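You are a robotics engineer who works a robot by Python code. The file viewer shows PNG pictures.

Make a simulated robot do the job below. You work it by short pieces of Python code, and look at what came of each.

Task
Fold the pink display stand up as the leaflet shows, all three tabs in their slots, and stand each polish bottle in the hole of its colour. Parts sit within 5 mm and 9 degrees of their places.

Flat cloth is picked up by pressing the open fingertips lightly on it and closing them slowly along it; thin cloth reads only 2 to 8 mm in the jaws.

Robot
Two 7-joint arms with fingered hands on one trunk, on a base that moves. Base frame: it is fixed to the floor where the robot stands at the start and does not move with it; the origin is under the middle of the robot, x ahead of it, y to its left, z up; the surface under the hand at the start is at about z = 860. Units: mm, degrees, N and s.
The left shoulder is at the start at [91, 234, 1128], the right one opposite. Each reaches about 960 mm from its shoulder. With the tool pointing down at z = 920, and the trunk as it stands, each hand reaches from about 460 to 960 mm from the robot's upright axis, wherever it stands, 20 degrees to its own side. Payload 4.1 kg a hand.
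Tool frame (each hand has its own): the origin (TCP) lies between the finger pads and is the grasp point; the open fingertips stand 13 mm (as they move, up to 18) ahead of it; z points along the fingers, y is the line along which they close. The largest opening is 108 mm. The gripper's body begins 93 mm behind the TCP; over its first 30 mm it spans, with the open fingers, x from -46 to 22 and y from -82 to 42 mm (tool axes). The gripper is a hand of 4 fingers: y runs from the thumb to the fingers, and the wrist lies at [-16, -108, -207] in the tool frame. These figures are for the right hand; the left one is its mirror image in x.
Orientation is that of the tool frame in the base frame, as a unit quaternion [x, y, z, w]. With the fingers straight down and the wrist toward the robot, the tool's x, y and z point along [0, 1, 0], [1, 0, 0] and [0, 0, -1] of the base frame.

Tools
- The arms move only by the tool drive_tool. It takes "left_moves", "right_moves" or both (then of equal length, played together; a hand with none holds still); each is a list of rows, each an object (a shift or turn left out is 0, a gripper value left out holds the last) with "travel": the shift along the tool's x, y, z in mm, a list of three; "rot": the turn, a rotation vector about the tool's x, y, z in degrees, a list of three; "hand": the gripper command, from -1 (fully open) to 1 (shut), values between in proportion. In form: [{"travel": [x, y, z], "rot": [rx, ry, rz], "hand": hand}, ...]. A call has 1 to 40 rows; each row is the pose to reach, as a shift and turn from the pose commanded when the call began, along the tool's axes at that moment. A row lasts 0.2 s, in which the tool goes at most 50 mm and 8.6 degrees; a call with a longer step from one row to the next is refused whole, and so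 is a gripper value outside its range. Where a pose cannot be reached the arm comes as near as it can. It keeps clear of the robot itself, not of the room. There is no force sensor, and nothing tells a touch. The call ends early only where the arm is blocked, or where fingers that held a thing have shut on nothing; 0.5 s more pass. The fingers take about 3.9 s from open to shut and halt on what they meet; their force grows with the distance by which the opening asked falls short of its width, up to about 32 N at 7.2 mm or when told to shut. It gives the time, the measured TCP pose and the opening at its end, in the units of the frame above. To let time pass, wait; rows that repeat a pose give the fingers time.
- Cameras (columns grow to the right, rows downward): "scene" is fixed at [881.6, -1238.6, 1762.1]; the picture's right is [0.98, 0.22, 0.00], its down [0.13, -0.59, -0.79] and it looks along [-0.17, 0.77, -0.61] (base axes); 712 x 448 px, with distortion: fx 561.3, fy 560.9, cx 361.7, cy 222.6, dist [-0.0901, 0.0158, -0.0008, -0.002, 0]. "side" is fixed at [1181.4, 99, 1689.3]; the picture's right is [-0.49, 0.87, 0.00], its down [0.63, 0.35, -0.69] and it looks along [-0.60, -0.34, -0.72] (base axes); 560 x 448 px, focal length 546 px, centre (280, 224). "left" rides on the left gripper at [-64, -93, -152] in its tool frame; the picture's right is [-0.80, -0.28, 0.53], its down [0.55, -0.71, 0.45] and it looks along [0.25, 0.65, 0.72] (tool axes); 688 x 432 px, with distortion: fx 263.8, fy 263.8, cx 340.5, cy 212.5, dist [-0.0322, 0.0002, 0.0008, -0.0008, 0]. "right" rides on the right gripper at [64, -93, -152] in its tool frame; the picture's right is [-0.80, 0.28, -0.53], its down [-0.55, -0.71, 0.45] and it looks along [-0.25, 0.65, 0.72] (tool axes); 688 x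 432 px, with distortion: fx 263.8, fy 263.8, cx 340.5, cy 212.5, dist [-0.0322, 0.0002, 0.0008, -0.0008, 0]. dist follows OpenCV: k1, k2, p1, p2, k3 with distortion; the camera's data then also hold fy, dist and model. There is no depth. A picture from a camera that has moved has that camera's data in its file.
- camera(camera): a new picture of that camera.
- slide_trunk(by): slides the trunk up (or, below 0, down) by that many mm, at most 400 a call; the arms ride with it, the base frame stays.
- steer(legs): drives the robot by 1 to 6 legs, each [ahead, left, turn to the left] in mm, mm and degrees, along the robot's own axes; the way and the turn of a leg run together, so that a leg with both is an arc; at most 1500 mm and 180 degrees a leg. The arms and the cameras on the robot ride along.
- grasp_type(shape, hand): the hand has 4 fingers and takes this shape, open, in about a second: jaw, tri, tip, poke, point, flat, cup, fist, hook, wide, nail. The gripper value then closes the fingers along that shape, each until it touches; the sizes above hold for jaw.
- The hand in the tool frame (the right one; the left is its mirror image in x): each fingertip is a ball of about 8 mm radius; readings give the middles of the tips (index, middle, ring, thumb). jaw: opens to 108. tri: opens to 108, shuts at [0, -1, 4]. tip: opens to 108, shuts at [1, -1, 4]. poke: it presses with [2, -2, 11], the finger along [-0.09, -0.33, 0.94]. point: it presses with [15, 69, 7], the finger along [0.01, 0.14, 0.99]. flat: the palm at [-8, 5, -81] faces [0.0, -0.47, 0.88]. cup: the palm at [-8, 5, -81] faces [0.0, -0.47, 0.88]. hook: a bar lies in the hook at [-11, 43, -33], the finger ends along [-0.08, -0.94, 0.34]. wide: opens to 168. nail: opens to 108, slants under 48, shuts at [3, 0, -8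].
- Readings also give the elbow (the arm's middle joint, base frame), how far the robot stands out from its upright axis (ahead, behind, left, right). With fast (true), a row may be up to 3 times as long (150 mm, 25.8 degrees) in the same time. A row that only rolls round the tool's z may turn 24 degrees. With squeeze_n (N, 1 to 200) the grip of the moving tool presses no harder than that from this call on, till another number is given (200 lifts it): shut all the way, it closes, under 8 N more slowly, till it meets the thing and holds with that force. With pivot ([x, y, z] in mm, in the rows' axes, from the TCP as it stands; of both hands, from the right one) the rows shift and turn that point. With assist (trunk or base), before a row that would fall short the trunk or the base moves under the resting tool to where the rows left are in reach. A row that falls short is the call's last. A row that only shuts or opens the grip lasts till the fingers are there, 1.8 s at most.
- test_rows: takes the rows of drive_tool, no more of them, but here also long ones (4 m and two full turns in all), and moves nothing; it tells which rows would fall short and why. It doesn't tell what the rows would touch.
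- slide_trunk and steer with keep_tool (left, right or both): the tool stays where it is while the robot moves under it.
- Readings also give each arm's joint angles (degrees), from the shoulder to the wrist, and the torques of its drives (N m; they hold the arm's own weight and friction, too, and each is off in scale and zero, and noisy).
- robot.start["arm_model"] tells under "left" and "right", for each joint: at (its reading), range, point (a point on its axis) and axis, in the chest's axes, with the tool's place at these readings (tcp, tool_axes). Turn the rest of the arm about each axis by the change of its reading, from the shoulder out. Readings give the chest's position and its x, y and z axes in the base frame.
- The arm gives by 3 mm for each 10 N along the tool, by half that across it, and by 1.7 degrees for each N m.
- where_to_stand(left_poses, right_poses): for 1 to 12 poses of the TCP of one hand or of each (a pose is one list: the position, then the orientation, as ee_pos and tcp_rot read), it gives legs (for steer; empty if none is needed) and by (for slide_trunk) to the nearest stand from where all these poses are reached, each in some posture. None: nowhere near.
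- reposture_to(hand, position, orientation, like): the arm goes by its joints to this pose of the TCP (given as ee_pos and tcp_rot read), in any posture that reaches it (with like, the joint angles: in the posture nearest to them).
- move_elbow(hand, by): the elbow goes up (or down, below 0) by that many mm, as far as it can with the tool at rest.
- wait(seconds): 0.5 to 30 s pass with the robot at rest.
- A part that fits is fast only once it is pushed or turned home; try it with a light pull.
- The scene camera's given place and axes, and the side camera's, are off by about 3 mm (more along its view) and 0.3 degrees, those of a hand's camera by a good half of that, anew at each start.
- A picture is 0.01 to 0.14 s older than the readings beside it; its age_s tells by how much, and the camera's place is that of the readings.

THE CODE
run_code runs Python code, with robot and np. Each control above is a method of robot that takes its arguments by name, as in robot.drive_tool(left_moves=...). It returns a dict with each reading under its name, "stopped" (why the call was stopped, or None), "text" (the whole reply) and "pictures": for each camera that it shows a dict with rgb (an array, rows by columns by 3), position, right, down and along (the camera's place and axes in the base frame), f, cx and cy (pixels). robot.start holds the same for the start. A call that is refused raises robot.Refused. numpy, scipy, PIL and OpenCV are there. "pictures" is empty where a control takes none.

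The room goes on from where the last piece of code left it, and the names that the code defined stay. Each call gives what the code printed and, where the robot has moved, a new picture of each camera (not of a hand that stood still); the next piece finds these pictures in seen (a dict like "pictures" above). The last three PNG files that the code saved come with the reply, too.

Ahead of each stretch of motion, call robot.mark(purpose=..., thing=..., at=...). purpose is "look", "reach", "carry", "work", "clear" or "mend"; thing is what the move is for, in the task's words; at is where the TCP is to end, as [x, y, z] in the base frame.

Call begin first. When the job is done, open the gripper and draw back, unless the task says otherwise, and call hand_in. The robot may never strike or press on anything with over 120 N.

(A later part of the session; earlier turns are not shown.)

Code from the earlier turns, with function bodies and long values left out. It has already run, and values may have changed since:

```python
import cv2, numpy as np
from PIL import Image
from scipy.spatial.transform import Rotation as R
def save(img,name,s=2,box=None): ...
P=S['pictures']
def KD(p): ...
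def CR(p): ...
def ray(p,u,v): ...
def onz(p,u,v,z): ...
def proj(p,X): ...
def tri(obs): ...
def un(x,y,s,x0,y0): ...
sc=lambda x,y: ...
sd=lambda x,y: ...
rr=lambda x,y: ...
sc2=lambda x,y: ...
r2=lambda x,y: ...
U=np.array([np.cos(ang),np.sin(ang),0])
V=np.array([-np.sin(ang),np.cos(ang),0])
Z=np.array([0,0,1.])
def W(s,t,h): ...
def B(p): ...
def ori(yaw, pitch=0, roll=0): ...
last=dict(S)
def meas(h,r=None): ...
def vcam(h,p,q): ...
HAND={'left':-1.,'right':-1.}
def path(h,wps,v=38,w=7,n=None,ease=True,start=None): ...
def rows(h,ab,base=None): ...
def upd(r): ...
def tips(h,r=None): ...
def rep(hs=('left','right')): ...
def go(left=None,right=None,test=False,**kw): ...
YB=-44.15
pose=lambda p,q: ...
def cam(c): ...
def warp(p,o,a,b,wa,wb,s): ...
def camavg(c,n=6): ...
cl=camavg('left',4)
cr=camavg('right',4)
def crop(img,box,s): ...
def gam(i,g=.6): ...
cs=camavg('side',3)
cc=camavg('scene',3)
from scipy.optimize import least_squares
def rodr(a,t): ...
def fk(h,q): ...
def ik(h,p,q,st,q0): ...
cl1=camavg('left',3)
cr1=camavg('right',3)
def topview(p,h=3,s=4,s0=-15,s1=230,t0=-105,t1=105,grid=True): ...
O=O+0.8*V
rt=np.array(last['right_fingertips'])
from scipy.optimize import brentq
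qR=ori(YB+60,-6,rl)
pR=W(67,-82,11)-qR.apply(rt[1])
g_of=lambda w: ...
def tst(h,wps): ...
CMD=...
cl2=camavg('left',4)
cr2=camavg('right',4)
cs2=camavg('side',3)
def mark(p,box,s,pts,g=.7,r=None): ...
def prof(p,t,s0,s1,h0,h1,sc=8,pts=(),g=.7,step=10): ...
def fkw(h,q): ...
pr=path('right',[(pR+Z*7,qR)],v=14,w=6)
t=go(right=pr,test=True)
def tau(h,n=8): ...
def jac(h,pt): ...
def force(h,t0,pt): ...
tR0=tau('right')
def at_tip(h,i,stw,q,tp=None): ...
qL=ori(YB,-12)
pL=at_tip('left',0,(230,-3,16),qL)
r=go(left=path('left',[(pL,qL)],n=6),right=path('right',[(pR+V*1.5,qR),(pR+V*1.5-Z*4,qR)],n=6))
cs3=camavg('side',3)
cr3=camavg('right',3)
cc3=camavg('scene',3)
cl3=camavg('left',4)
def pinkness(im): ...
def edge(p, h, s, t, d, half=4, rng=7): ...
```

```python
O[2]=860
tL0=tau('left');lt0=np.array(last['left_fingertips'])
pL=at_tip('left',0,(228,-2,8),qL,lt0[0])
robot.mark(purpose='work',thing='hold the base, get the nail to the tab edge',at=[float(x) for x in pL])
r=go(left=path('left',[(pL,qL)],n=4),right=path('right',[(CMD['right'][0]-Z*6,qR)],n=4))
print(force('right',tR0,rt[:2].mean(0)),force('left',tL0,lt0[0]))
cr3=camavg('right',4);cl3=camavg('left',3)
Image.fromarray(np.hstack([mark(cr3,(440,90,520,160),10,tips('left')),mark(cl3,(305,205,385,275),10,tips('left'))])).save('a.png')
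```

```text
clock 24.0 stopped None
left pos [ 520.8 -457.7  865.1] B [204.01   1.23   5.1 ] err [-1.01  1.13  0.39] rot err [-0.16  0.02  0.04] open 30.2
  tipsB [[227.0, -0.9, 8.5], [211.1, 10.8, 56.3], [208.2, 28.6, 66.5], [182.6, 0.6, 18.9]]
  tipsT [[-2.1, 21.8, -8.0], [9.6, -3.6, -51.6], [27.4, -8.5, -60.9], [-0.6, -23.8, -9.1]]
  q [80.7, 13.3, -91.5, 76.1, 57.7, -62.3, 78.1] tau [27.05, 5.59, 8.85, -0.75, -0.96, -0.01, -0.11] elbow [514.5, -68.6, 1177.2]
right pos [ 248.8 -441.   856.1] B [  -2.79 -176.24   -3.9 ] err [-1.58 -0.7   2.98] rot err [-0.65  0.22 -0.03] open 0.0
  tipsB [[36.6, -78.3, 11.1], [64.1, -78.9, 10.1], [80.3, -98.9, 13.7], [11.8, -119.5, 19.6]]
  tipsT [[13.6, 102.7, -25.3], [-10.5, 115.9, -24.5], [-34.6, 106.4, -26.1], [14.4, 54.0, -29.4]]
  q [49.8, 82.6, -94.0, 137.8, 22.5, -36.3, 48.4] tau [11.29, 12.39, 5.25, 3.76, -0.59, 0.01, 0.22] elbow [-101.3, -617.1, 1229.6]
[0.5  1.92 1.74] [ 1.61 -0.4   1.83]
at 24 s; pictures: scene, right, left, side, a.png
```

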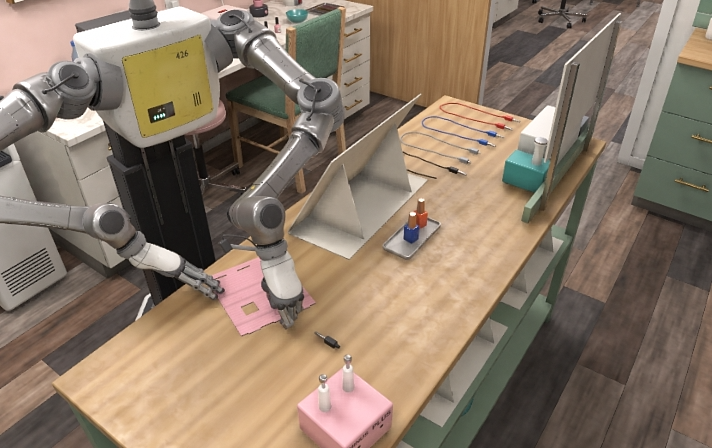

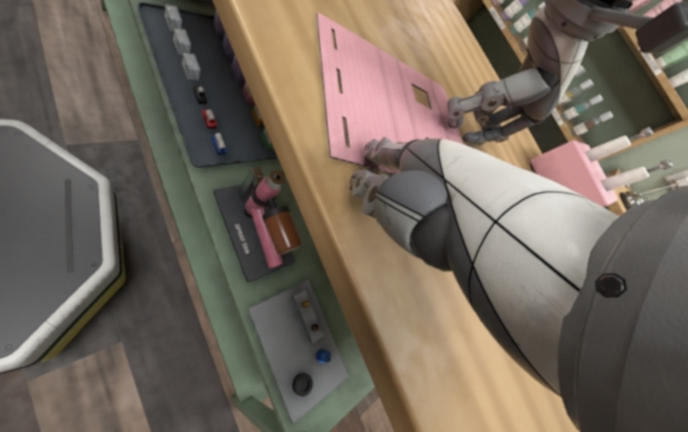

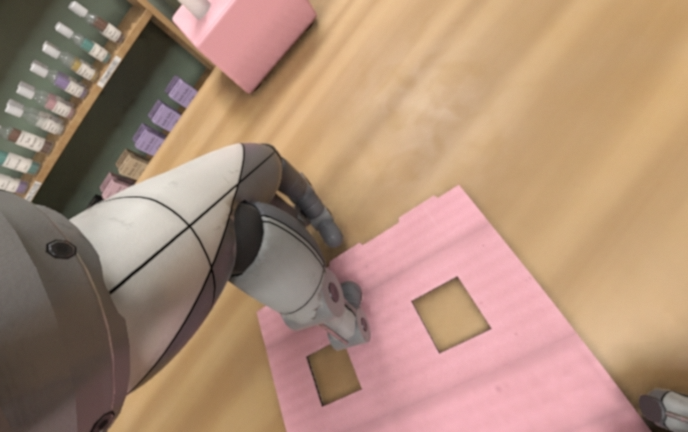

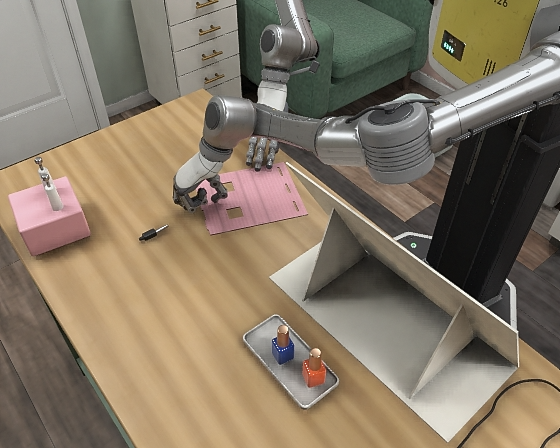

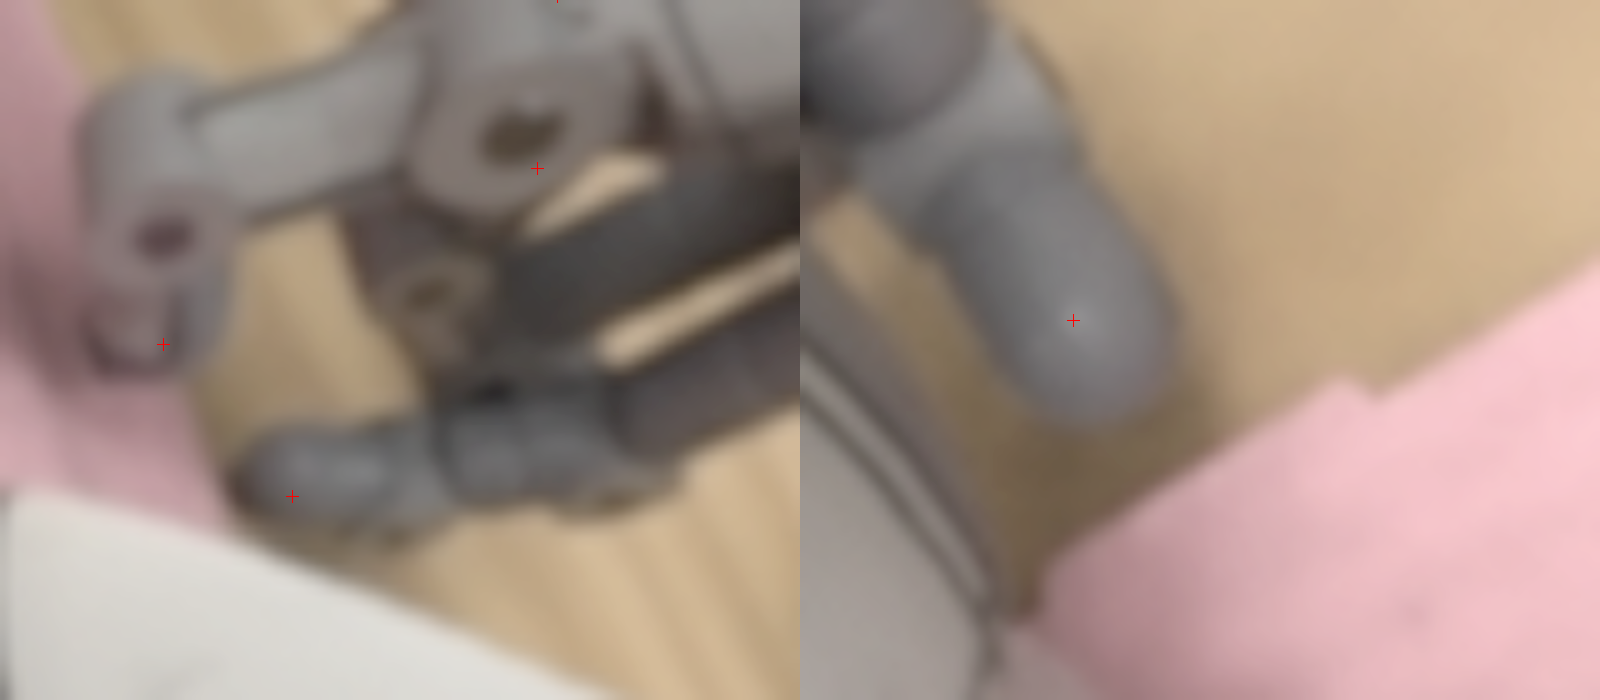

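```python
rm=rt[:2].mean(0)
c=CMD['right'][0]+qR.apply(rm)
rl=brentq(lambda a:(ori(YB+60,-12,a).apply(rt[0]-rt[1]))[2],-20,20)
qR2=ori(YB+60,-12,rl);pR2=c-Z*7-V*3-qR2.apply(rm)
r=go(right=path('right',[(pR2,qR2)],n=5))
print(force('right',tR0,rm))
pL=at_tip('left',0,(220.5,-2,8),qL,lt0[0])
r=go(left=path('left',[(pL,qL)],n=5))
print(force('left',tL0,lt0[0]))
cr4=camavg('right',4);cl4=camavg('left',3)
Image.fromarray(np.hstack([mark(cr4,(440,60,520,130),10,tips('left')),mark(cl4,(305,205,385,275),10,tips('left'))])).save('a.png')
for p in(cl3,cl4):print(np.array([edge(p,2.5,164,-42,'s'),edge(p,2.5,134,42,'s'),edge(p,2.5,134,-42,'s'),edge(p,2.5,215,-60,'s'),edge(p,2.5,190,-90,'t'),edge(p,2.5,100,-90,'t')]))
```

```text
clock 25.5 stopped None
right pos [ 249.  -443.8  862.7] B [  -0.7  -178.11    2.7 ] err [-0.43  1.4   5.03] rot err [-2.37 -0.29  0.02] open 0.0
  tipsB [[38.8, -76.3, 9.6], [66.9, -79.5, 8.0], [81.0, -98.2, 14.4], [13.7, -120.1, 21.7]]
  tipsT [[13.2, 105.3, -26.6], [-12.6, 116.6, -23.9], [-34.6, 106.4, -26.1], [12.9, 53.5, -30.1]]
  q [55.6, 81.2, -98.0, 140.0, 24.2, -43.7, 47.7] tau [8.47, 11.62, 2.63, 2.06, 0.22, -0.56, 0.23] elbow [-79.1, -622.9, 1237.3]
[-0.75  0.6   8.89]
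clock 27.0 stopped None
left pos [ 517.2 -452.7  865.5] B [197.94   2.31   5.5 ] err [0.43 2.21 0.79] rot err [-0.17  0.   -0.17] open 30.2
  tipsB [[221.8, 1.2, 8.9], [205.0, 11.9, 56.7], [202.0, 29.7, 66.9], [176.5, 1.6, 19.3]]
  tipsT [[-1.2, 22.7, -8.2], [9.6, -3.6, -51.6], [27.4, -8.5, -60.9], [-0.6, -23.8, -9.1]]
  q [80.5, 14.0, -91.5, 78.2, 56.9, -63.1, 79.4] tau [25.34, 4.04, 8.07, -1.07, -0.7, 0.03, -0.28] elbow [520.6, -63.7, 1180.4]
[0.9  0.14 4.94]
[163.55 133.95 133.41 214.26 -91.49 -90.88]
[165.06 135.39 134.79 216.2  -91.94 -91.34]
at 27 s; pictures: scene, right, left, side, a.png
```

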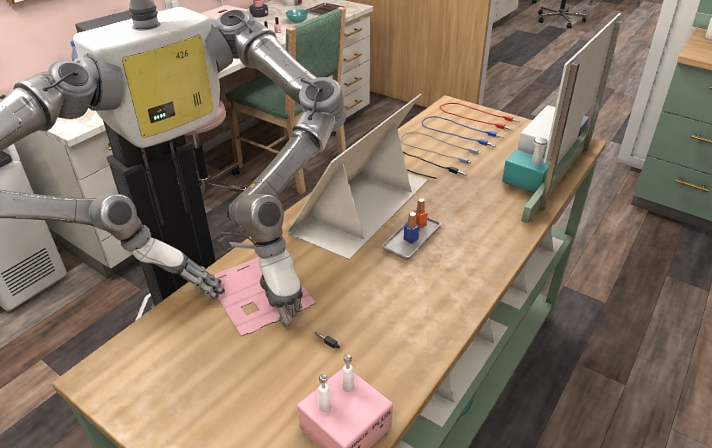

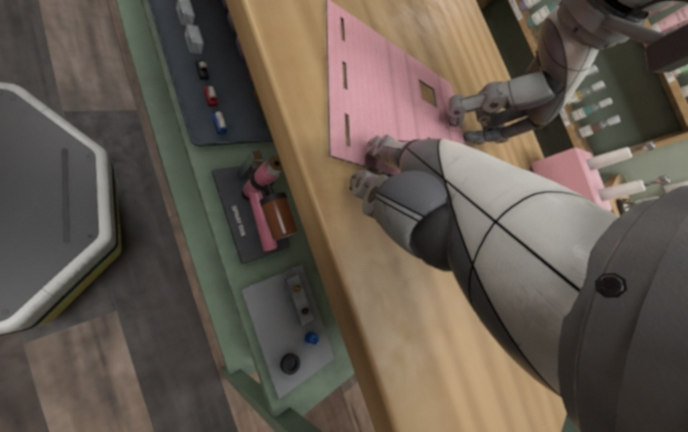

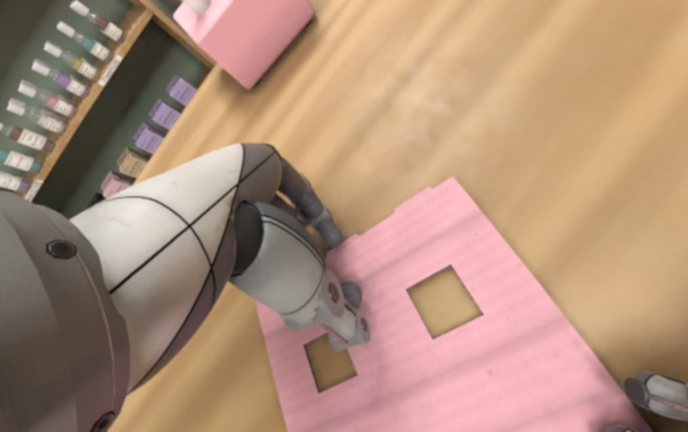

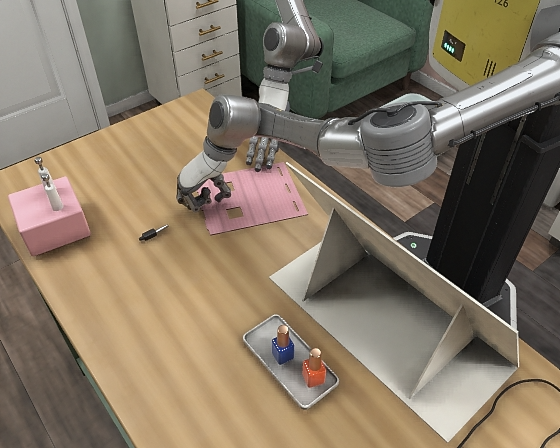

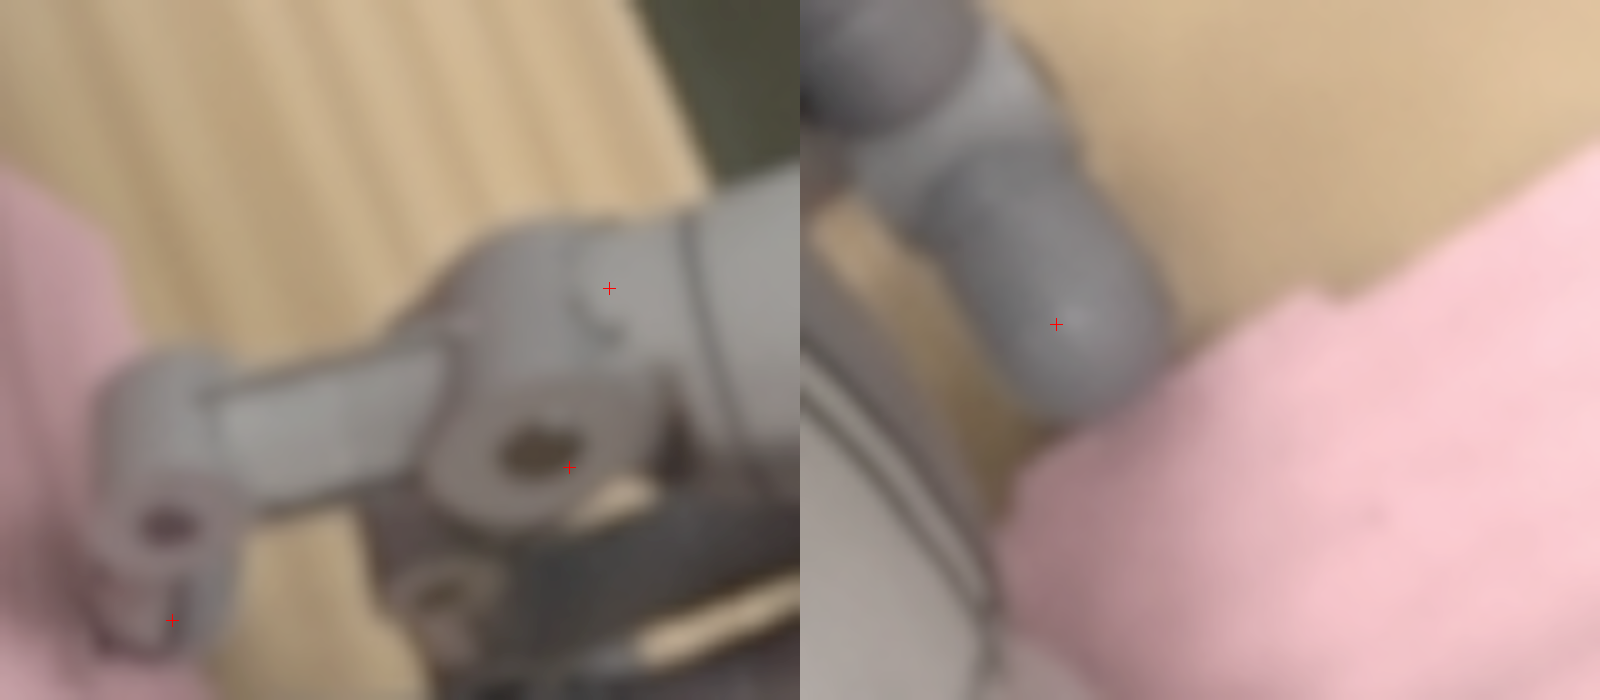

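```python
O=O+1.3*U
TI=lt0[0].copy()
def ipath(pts,t=-1):
    # pts: (s,h,pitch[,hand]) of the left index tip's middle, one per row
    return [(at_tip('left',0,(a[0],t,a[1]),ori(YB,a[2]),TI),ori(YB,a[2]),a[3] if len(a)>3 else HAND['left']) for a in pts]
pl=ipath([(217.5,8,-12),(216,8,-12),(215,9,-12),(214.2,11,-12),(213.4,14,-12),(212.4,18,-12),(211,23,-12),(209.5,28,-12),(208.5,31,-12)])
robot.mark(purpose='work',thing='fold the back wall of the display stand up',at=[float(x) for x in pl[-1][0]])
r=go(left=pl);print(force('left',tL0,TI));rep(['right'])
def chain(th,s0=83.2):
    p=np.array([s0,1.3]);o=[np.array([0,1.3]),p];a=0
    for t_,l in zip(th,(32.5,65.8,30.4)):
        a+=np.radians(t_);p=p+l*np.array([np.cos(a),np.sin(a)]);o.append(p)
    return np.array(o)
def ov(p,box,s,th=None,pts=(),g=.8):
    im=mark(p,box,s,pts,g)
    if th is not None:
        for t_ in(-90,90):
            uv=proj(p,[W(a,t_,b) for a,b in chain(th)]);uv=((uv-np.array(box[:2])+.5)*s).astype(np.int32)
            for q in uv: cv2.circle(im,tuple(int(x) for x in q),3,(0,0,255),1)
    return im
def look(th=None,n=3):
    global cs,cc,cr,cl
    cs=camavg('side',n);cc=camavg('scene',n);cr=camavg('right',n);cl=camavg('left',n)
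    Image.fromarray(ov(cs,(175,120,315,235),9,th)).save('a.png')
    Image.fromarray(ov(cc,(190,215,320,340),8,th)).save('b.png')
    Image.fromarray(ov(cr,(300,0,580,190),5,th)).save('c.png')
look((0,0,0))
```

```text
clock 29.7 stopped None
left pos [ 508.1 -445.2  887.1] B [184.89   1.36  27.1 ] err [-0.63  0.26 -0.61] rot err [0.05 0.11 0.03] open 29.7
  tipsB [[209.4, 0.0, 29.4], [192.1, 10.9, 78.3], [189.3, 28.6, 88.5], [163.5, 0.8, 41.0]]
  tipsT [[-1.3, 23.5, -7.4], [9.6, -3.6, -51.6], [27.4, -8.5, -60.9], [-0.6, -23.8, -9.1]]
  q [82.4, 16.2, -91.0, 82.9, 57.9, -65.1, 81.2] tau [27.76, 5.39, 10.31, -1.76, -1.47, 0.07, -0.18] elbow [530.1, -62.8, 1197.4]
[-0.02 -0.45 -0.02]
clock 29.7 stopped None
right pos [ 251.1 -443.5  864. ] B [  -0.7  -176.43    4.  ] err [0.87 3.08 6.33] rot err [-2.55 -0.16  0.01] open 0.0
  tipsB [[40.1, -73.4, 14.0], [64.9, -78.6, 7.0], [81.0, -96.6, 16.0], [13.7, -118.5, 23.3]]
  tipsT [[12.4, 106.6, -29.5], [-11.0, 115.4, -21.2], [-34.6, 106.4, -26.1], [12.9, 53.5, -30.1]]
  q [55.7, 81.3, -97.9, 140.0, 24.2, -43.6, 47.7] tau [6.62, 12.02, 1.03, 1.46, 0.8, -1.22, 0.11] elbow [-80.0, -618.5, 1238.7]
at 30 s; pictures: scene, left, side, a.png, b.png, c.png
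```

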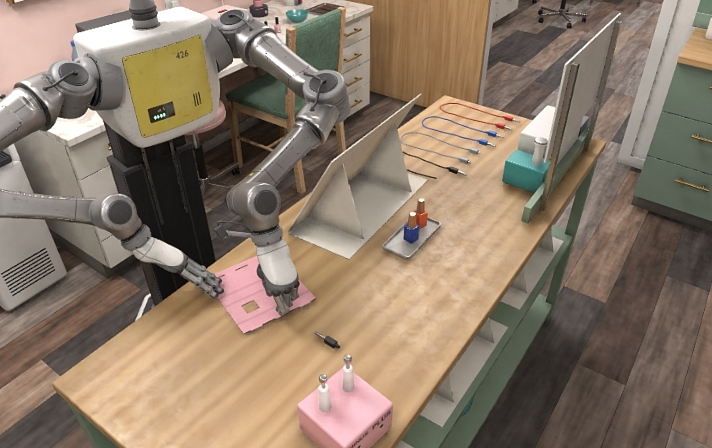

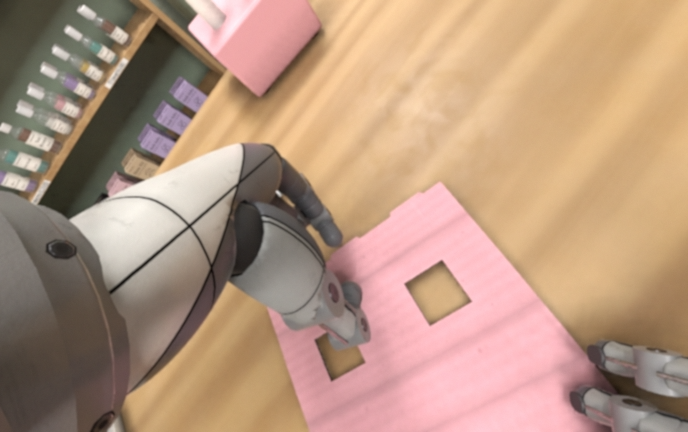

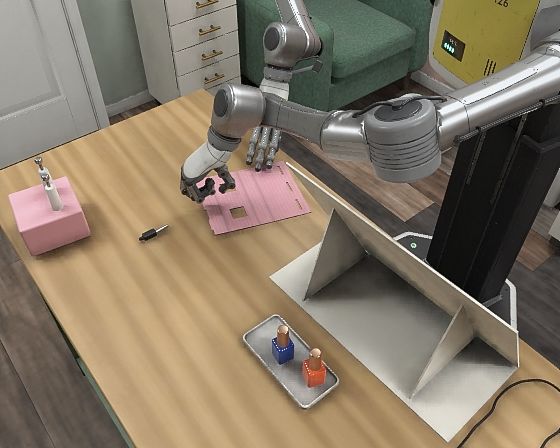

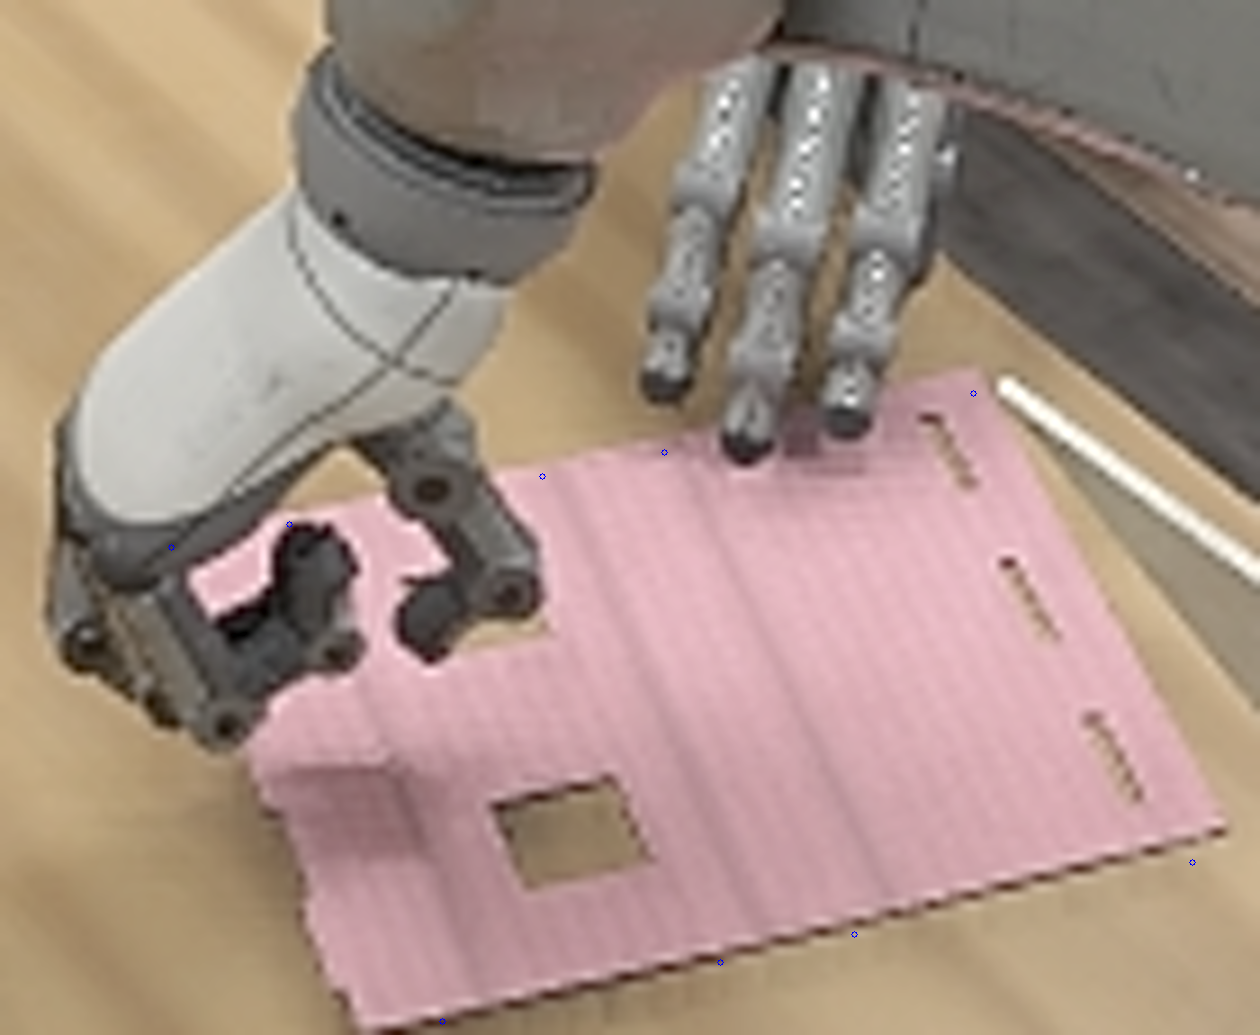

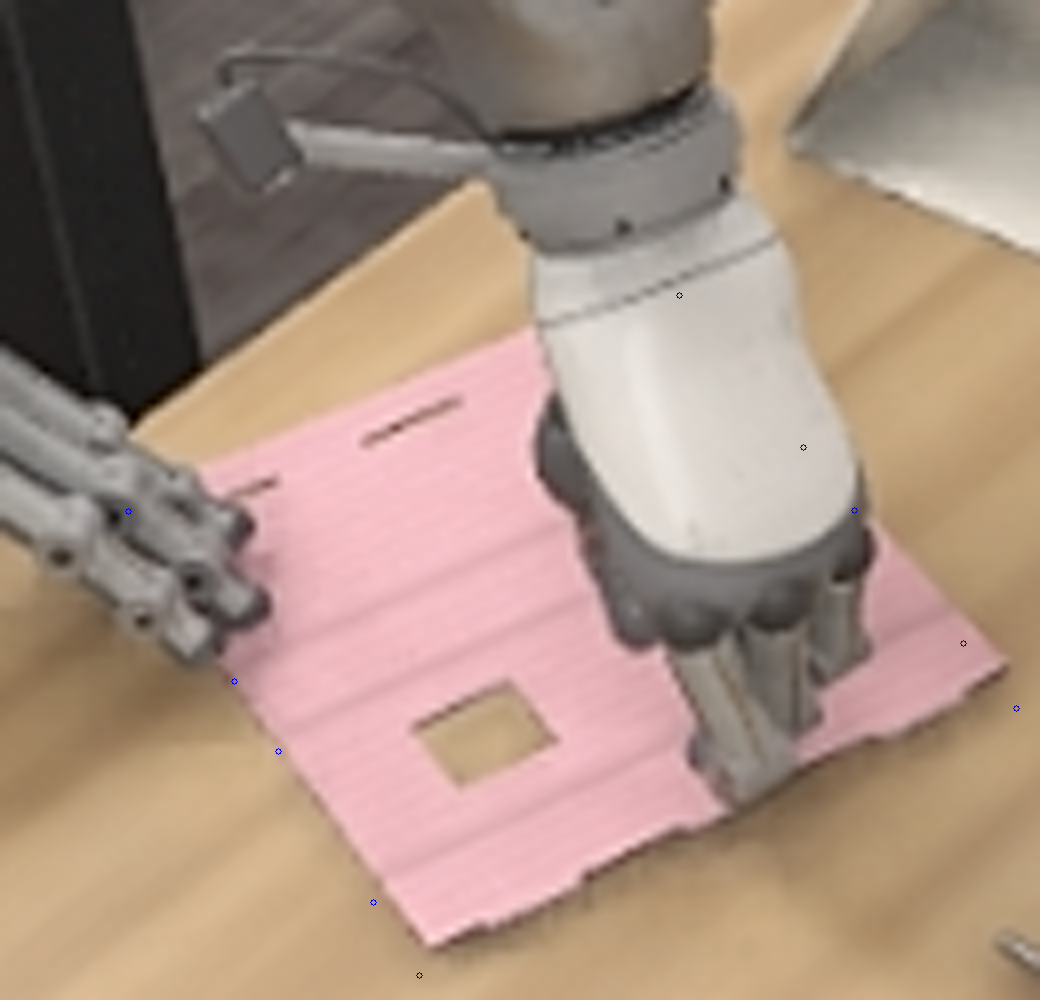

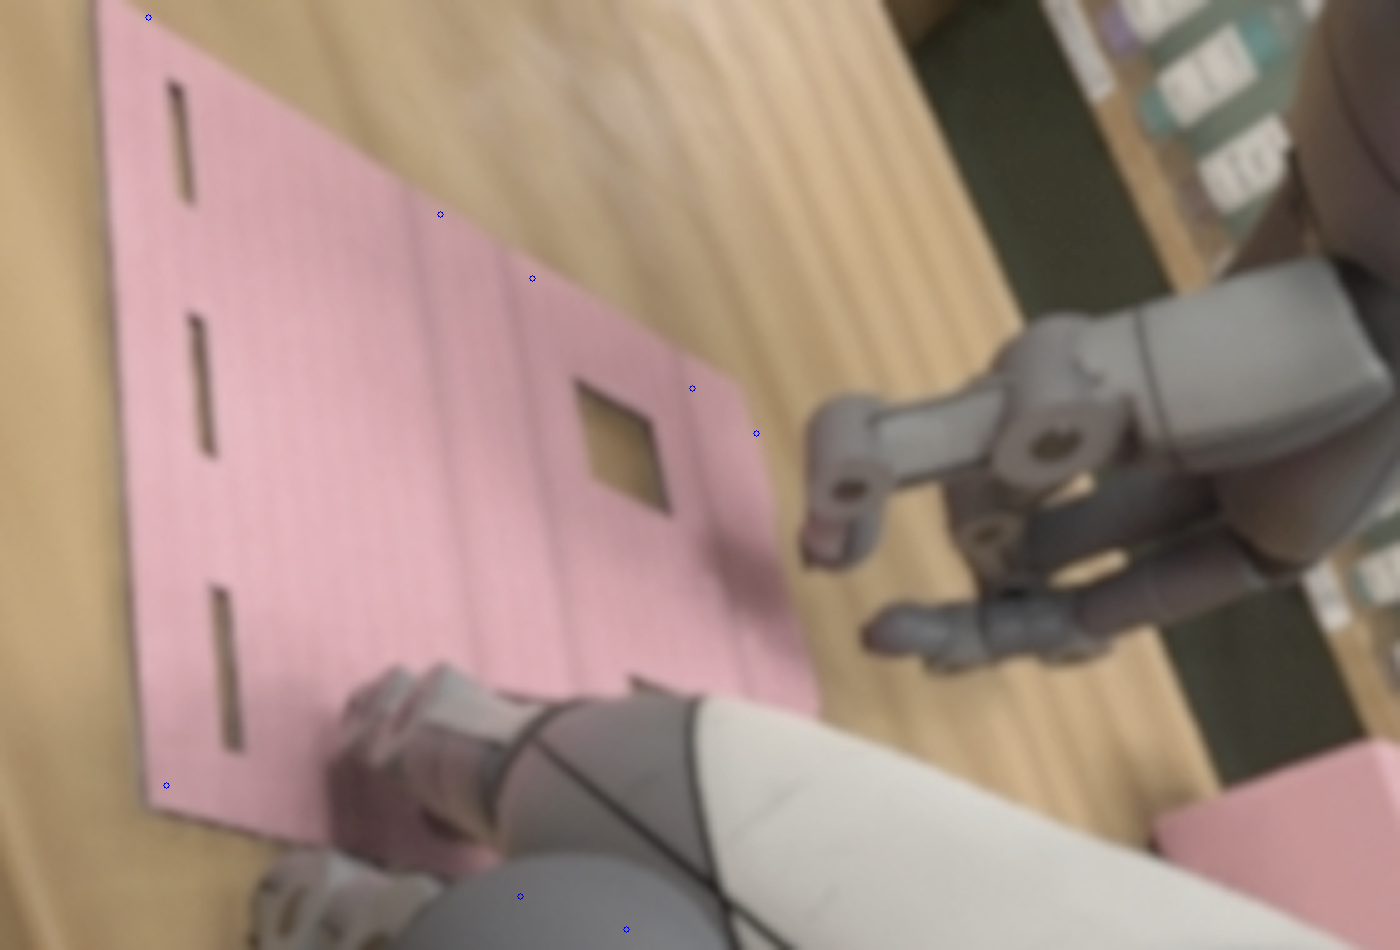

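```python
DIM=dict(W=90.,L0=83.2,L1=32.5,L2=65.8,L3=30.4,T=2.5,TAB=2.8,HS=15.3,HT=42.3,HC=32.7)
OFF={c:np.zeros(6) for c in('scene','side','left','right')}
def cor(name,p,off=None):
    off=OFF[name] if off is None else off
    q=dict(p);C=CR(p);q['position']=np.array(p['position'])+C.T@off[:3]
    C2=R.from_rotvec(off[3:],degrees=True).as_matrix()@C;q['right'],q['down'],q['along']=C2;return q
def frames(x,D=DIM):
    # x: origin x,y, yaw, th1..3 -> per panel (origin, along, across, inner normal), mid-plane
    a=np.radians(x[2]);u=np.array([np.cos(a),np.sin(a),0]);v=np.array([-np.sin(a),np.cos(a),0])
    p=np.array([x[0],x[1],860+D['T']/2]);o=[];f=0
    for i in range(4):
        if i:f+=np.radians(x[2+i])
        d=u*np.cos(f)+Z*np.sin(f);n=-u*np.sin(f)+Z*np.cos(f);o.append((p,d,v,n));p=p+d*D['L%d'%i]
    return o
def rects(D=DIM):
    w=D['W'];hs,ht,hc=D['HS'],D['HT'],D['HC']
    o=[(0,0,D['L0'],-w,w),(1,0,D['L1'],-w,w),(2,0,hc-hs,-w,w),(2,hc+hs,D['L2'],-w,w),(2,0,D['L2'],-w,-ht-hs),(2,0,D['L2'],-ht+hs,ht-hs),(2,0,D['L2'],ht+hs,w),(3,0,D['L3'],-w,w)]
    return o+[(3,0,D['L3']+D['TAB'],c-14.5,c+14.5) for c in(-60,0,60)]
def samples(D=DIM):
    w=D['W'];hs,ht,hc=D['HS'],D['HT'],D['HC'];o=[]  # panel,a,b,outward da,db
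    for i,n in enumerate((14,7,12,7)):
        for f in(np.arange(n)+.7)/(n+.4):
            for sg in(-1,1):o.append((i,f*D['L%d'%i],sg*w,0,sg))
    for b in np.linspace(-82,82,18):
        o.append((0,0,b,-1,0))
        for i in(0,1,2): o.append((i,D['L%d'%i],b,1,0));o.append((i+1,0,b,-1,0))
    for c in(-60,0,60):
        for b in(-8,-3,3,8):o.append((3,D['L3']+D['TAB'],c+b,1,0))
    for b in(-83,-38,-33,-27,-22,22,27,33,38,83):o.append((3,D['L3'],b,1,0))
    for c in(-ht,ht):
        for e in(-9,-4.5,0,4.5,9):
            for sg in(-1,1):o.append((2,hc+sg*hs,c+e,-sg,0));o.append((2,hc+e,c+sg*hs,0,-sg))
    return np.array(o)
def spts(x,cp,D=DIM):
    F=frames(x,D);S_=samples(D);Pp=np.zeros((len(S_),3));N=Pp.copy();T=Pp.copy()
    for i,(p,d,v,n) in enumerate(F):
        m=S_[:,0]==i;sg=np.sign((cp-p)@n)
        Pp[m]=p+S_[m,1:2]*d+S_[m,2:3]*v+sg*n*D['T']/2;N[m]=S_[m,3:4]*d+S_[m,4:5]*v;T[m]=np.cross(n,N[m])
    return Pp,N,T
def rmask(p,x,k=3):
    m=np.zeros((p['rgb'].shape[0]*k,p['rgb'].shape[1]*k),np.uint8);F=frames(x)
    for i,a0,a1,b0,b1 in rects():
        o,d,v,n=F[i];o=o+np.sign((p['position']-o)@n)*n*DIM['T']/2
        cs_=[(a0,b0),(a1,b0),(a1,b1),(a0,b1),(a0,b0)]
        Q=np.array([o+(A[0]+(B_[0]-A[0])*f)*d+(A[1]+(B_[1]-A[1])*f)*v for A,B_ in zip(cs_,cs_[1:]) for f in np.arange(6)/6])
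        c=(Q-p['position'])@CR(p).T;Q=Q[(c[:,2]>0.35*np.linalg.norm(c,axis=1))]
        if len(Q)>2: cv2.fillPoly(m,[((proj(p,Q)+.5)*k-.5).round().astype(np.int32)],1)
    return m
def samp(im,uv): return cv2.remap(im.astype(np.float32),uv[...,0].astype(np.float32),uv[...,1].astype(np.float32),cv2.INTER_LINEAR)
def match(name,p0,x,Rg):
    p=cor(name,p0);Pp,N,T=spts(x,p['position']);uv=proj(p,Pp);tg=proj(p,Pp+T)-uv;tg/=np.linalg.norm(tg,axis=1)[:,None]
    nn=np.c_[-tg[:,1],tg[:,0]];nn*=np.sign(((proj(p,Pp+N)-uv)*nn).sum(1))[:,None]
    H_,W_=p['rgb'].shape[:2];c=(Pp-p['position'])@CR(p).T
    ok=(uv[:,0]>5)&(uv[:,0]<W_-6)&(uv[:,1]>5)&(uv[:,1]<H_-6)&(c[:,2]>0.4*np.linalg.norm(c,axis=1))
    uv=np.where(ok[:,None],uv,10);m=rmask(p,x);dd=np.array([-2,1.2,2.5])
    mm=samp(m,((uv[:,None]+dd[None,:,None]*nn[:,None])+.5)*3-.5);ok&=(mm[:,0]>.5)&(mm[:,1]<.5)&(mm[:,2]<.5)
    im=p['rgb'].astype(float);pk=pinkness(im);sat=(im[...,0]-im.min(-1))/(im[...,0]+1)
    dd=np.arange(-Rg-3,Rg+3.01,.25);L=uv[:,None]+dd[None,:,None]*nn[:,None];f=samp(pk,L);sa=samp(sat,L);o=[]
    for j in np.where(ok)[0]:
        g=f[j,:-16]-f[j,16:];k=np.argmax(g[4:-4])+12
        hi,lo=f[j,k-10],f[j,k+10]
        if hi-lo<.13 or hi<-.04 or lo>-.12 or sa[j,k-12:k+13].min()<.15: continue
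        d=dd[k-10]+(np.clip((f[j,k-10:k+11]-lo)/(hi-lo),0,1).sum()-.5)*.25
        o.append((j,*(uv[j]+d*nn[j]),*nn[j]))
    return np.array(o).reshape(-1,5)
def resid(name,p0,x,M,off=None,D=DIM):
    if not len(M):return np.zeros(0)
    p=cor(name,p0,off);Pp=spts(x,p['position'],D)[0][M[:,0].astype(int)]
    return ((proj(p,Pp)-M[:,1:3])*M[:,3:5]).sum(1)
flat=[('scene',P['scene']),('side',P['side']),('side',cs2),('scene',cc3),('right',P['right']),('right',cr1),('right',cr2),('right',cr3),('left',cl1),('left',cl2),('left',cl3)]
x0=np.array([O[0]-.9,O[1]+.9,YB,0,0,0]);names=list(OFF);dk=['W','L3','TAB','HS','HT','HC'];sig={'scene':[3,3,5,.3,.3,.3],'side':[3,3,5,.3,.3,.3],'left':[1.7,1.7,3,.2,.2,.2],'right':[1.7,1.7,3,.2,.2,.2]}
for it in range(2):
    Ms=[match(n,p,x0,4) for n,p in flat]
    def F(z):
        x=np.r_[z[:3],0,0,0];D=dict(DIM);D.update(zip(dk,z[3:9]));off={n:z[9+6*i:15+6*i] for i,n in enumerate(names)};bs=dict(zip(names,z[33:37]))
        return np.concatenate([(resid(n,p,x,M,off[n],D)+bs[n])/1.2 for (n,p),M in zip(flat,Ms)]+[off[n]/sig[n] for n in names]+[z[33:37]/.4])
    z=least_squares(F,np.r_[x0[:3],[DIM[k] for k in dk],np.concatenate([OFF[n] for n in names]),np.zeros(4)]).x
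    x0[:3]=z[:3];DIM.update(zip(dk,z[3:9]));BIAS=dict(zip(names,z[33:37]))
    for i,n in enumerate(names):OFF[n]=z[9+6*i:15+6*i]
print(x0,DIM,OFF,BIAS,[(len(M),round(resid(n,p,x0,M).std(),2)) for (n,p),M in zip(flat,Ms)])
def fit(x,views=None,Rs=(6,4,3,2),fix=()):
    views=views or [('scene',cc),('side',cs),('right',cr),('left',cl)];x=np.array(x,float);xi=x.copy();w=np.array([.1,.1,.2,.03,.03,.03]);w[list(fix)]=50
    for Rg in Rs:
        Ms=[match(n,p,x,Rg) for n,p in views]
        s=least_squares(lambda z:np.concatenate([resid(n,p,z,M)+BIAS[n] for (n,p),M in zip(views,Ms)]+[(z-xi)*w]),x,loss='soft_l1',f_scale=.5);x=s.x
    F_=frames(x);e=F_[3][0]+F_[3][1]*(DIM['L3']+DIM['TAB'])
    print('fit',x,[(len(M),round(float(np.sqrt((resid(n,p,x,M)**2).mean())),2) if len(M) else 0) for (n,p),M in zip(views,Ms)]);print('  chain',B(np.array([f[0] for f in F_]+[e])).round(1).tolist())
    return x
xs=fit(x0+np.array([-1.5,1.5,2,2,1,0]))
```

```text
[ 371.04 -317.9   -44.33    0.      0.      0.  ] {'W': np.float64(90.01769351195045), 'L0': 83.2, 'L1': 32.5, 'L2': 65.8, 'L3': np.float64(30.49471399790929), 'T': 2.5, 'TAB': np.float64(2.998742495440373), 'HS': np.float64(15.460485895230374), 'HT': np.float64(41.952425739752115), 'HC': np.float64(32.99396519644423)} {'scene': array([-0.71, -0.26, -0.07,  0.04,  0.05,  0.03]), 'side': array([-0.58, -1.12,  3.22,  0.07, -0.02, -0.08]), 'left': array([ 0.49, -1.02, -2.03,  0.16, -0.16, -0.  ]), 'right': array([ 0.53,  1.47,  1.97,  0.32, -0.02, -0.01])} {'scene': np.float64(0.23370289477362818), 'side': np.float64(0.22647391312157825), 'left': np.float64(0.4568841709961085), 'right': np.float64(0.49203919771191884)} [(159, np.float64(0.11)), (159, np.float64(0.18)), (140, np.float64(0.19)), (87, np.float64(0.16)), (128, np.float64(0.18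)), (121, np.float64(0.18)), (113, np.float64(0.23)), (90, np.float64(0.37)), (160, np.float64(0.17)), (94, np.float64(0.72)), (94, np.float64(0.53))]
fit [ 363.91 -318.59  -41.23   -1.37    3.58   -1.41] [(91, 0.31), (122, 0.41), (90, 1.26), (93, 1.08)]
  chain [[-6.8, -8.2, 1.2], [76.3, -4.0, 1.2], [108.8, -2.3, 0.5], [174.4, 1.0, 3.0], [207.9, 2.7, 3.5]]
at 30 s; pictures: none, as the robot has not moved
```

```python
NOI={}
def fit(x,views=None,Rs=(6,4,3,2),fix=()):
    global NOI
    views=views or [('scene',cc),('side',cs),('right',cr),('left',cl)];xi=np.array(x,float);w=np.array([.1,.1,.2,.03,.03,.03]);w[list(fix)]=50
    z=np.r_[xi,np.zeros(12)];sg=np.array([.7,.7,.7,.15,.15,.15])
    def vv(z): return [(n,cor(n,p,{'left':z[6:12],'right':z[12:18]}[n]) if n in('left','right') else p) for n,p in views]
    for Rg in Rs:
        Ms=[match(n,p,z[:6],Rg) for n,p in vv(z)]
        z=least_squares(lambda z:np.concatenate([resid(n,p,z[:6],M)+BIAS[n] for (n,p),M in zip(vv(z),Ms)]+[(z[:6]-xi)*w]+[z[6:12]/sg*.5,z[12:]/sg*.5]*6),z,loss='soft_l1',f_scale=.5).x
    x=z[:6];NOI={'left':z[6:12],'right':z[12:18]}
    F_=frames(x);e=F_[3][0]+F_[3][1]*(DIM['L3']+DIM['TAB'])
    print('fit',x,[(len(M),round(float(np.sqrt(((resid(n,p,x,M)+BIAS[n])**2).mean())),2) if len(M) else 0) for (n,p),M in zip(vv(z),Ms)],'noise',z[6:]);print('  chain',B(np.array([f[0] for f in F_]+[e])).round(1).tolist())
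    return x
def ov(name,p0,box,s,x=None,pts=(),g=.8):
    p=cor(name,cor(name,p0,NOI.get(name,np.zeros(6))));im=mark(p,box,s,pts,g)
    if x is not None:
        Pp=spts(x,p['position'])[0];c=(Pp-p['position'])@CR(p).T;Pp=Pp[c[:,2]>.4*np.linalg.norm(c,axis=1)]
        if len(Pp):
          for q in((proj(p,Pp)-np.array(box[:2])+.5)*s): cv2.circle(im,(int(q[0]),int(q[1])),1,(0,0,255),-1)
    return im
def snap(n=3):
    global cs,cc,cr,cl
    cs=camavg('side',n);cc=camavg('scene',n);cr=camavg('right',n);cl=camavg('left',n)
def show(x=None):
    Image.fromarray(np.hstack([ov('side',cs,(185,120,320,245),6,x),ov('scene',cc,(190,215,320,340),6,x)])).save('a.png')
    Image.fromarray(ov('left',cl,(240,120,688,432),3,x)).save('b.png')
    Image.fromarray(ov('right',cr,(300,0,580,190),5,x)).save('c.png')
xs=fit(xs);show(xs)
```

```text
fit [ 364.67 -317.72  -41.54    0.52    1.09    0.21] [(93, 0.25), (122, 0.27), (90, 0.33), (92, 0.25)] noise [-0.07  0.49  0.49  0.04 -0.01  0.04  1.06 -0.65  0.05 -0.07 -0.08 -0.06]
  chain [[-6.8, -7.1, 1.2], [76.3, -3.3, 1.2], [108.8, -1.8, 1.5], [174.5, 1.2, 3.4], [207.9, 2.7, 4.5]]
at 30 s; pictures: a.png, b.png, c.png
```

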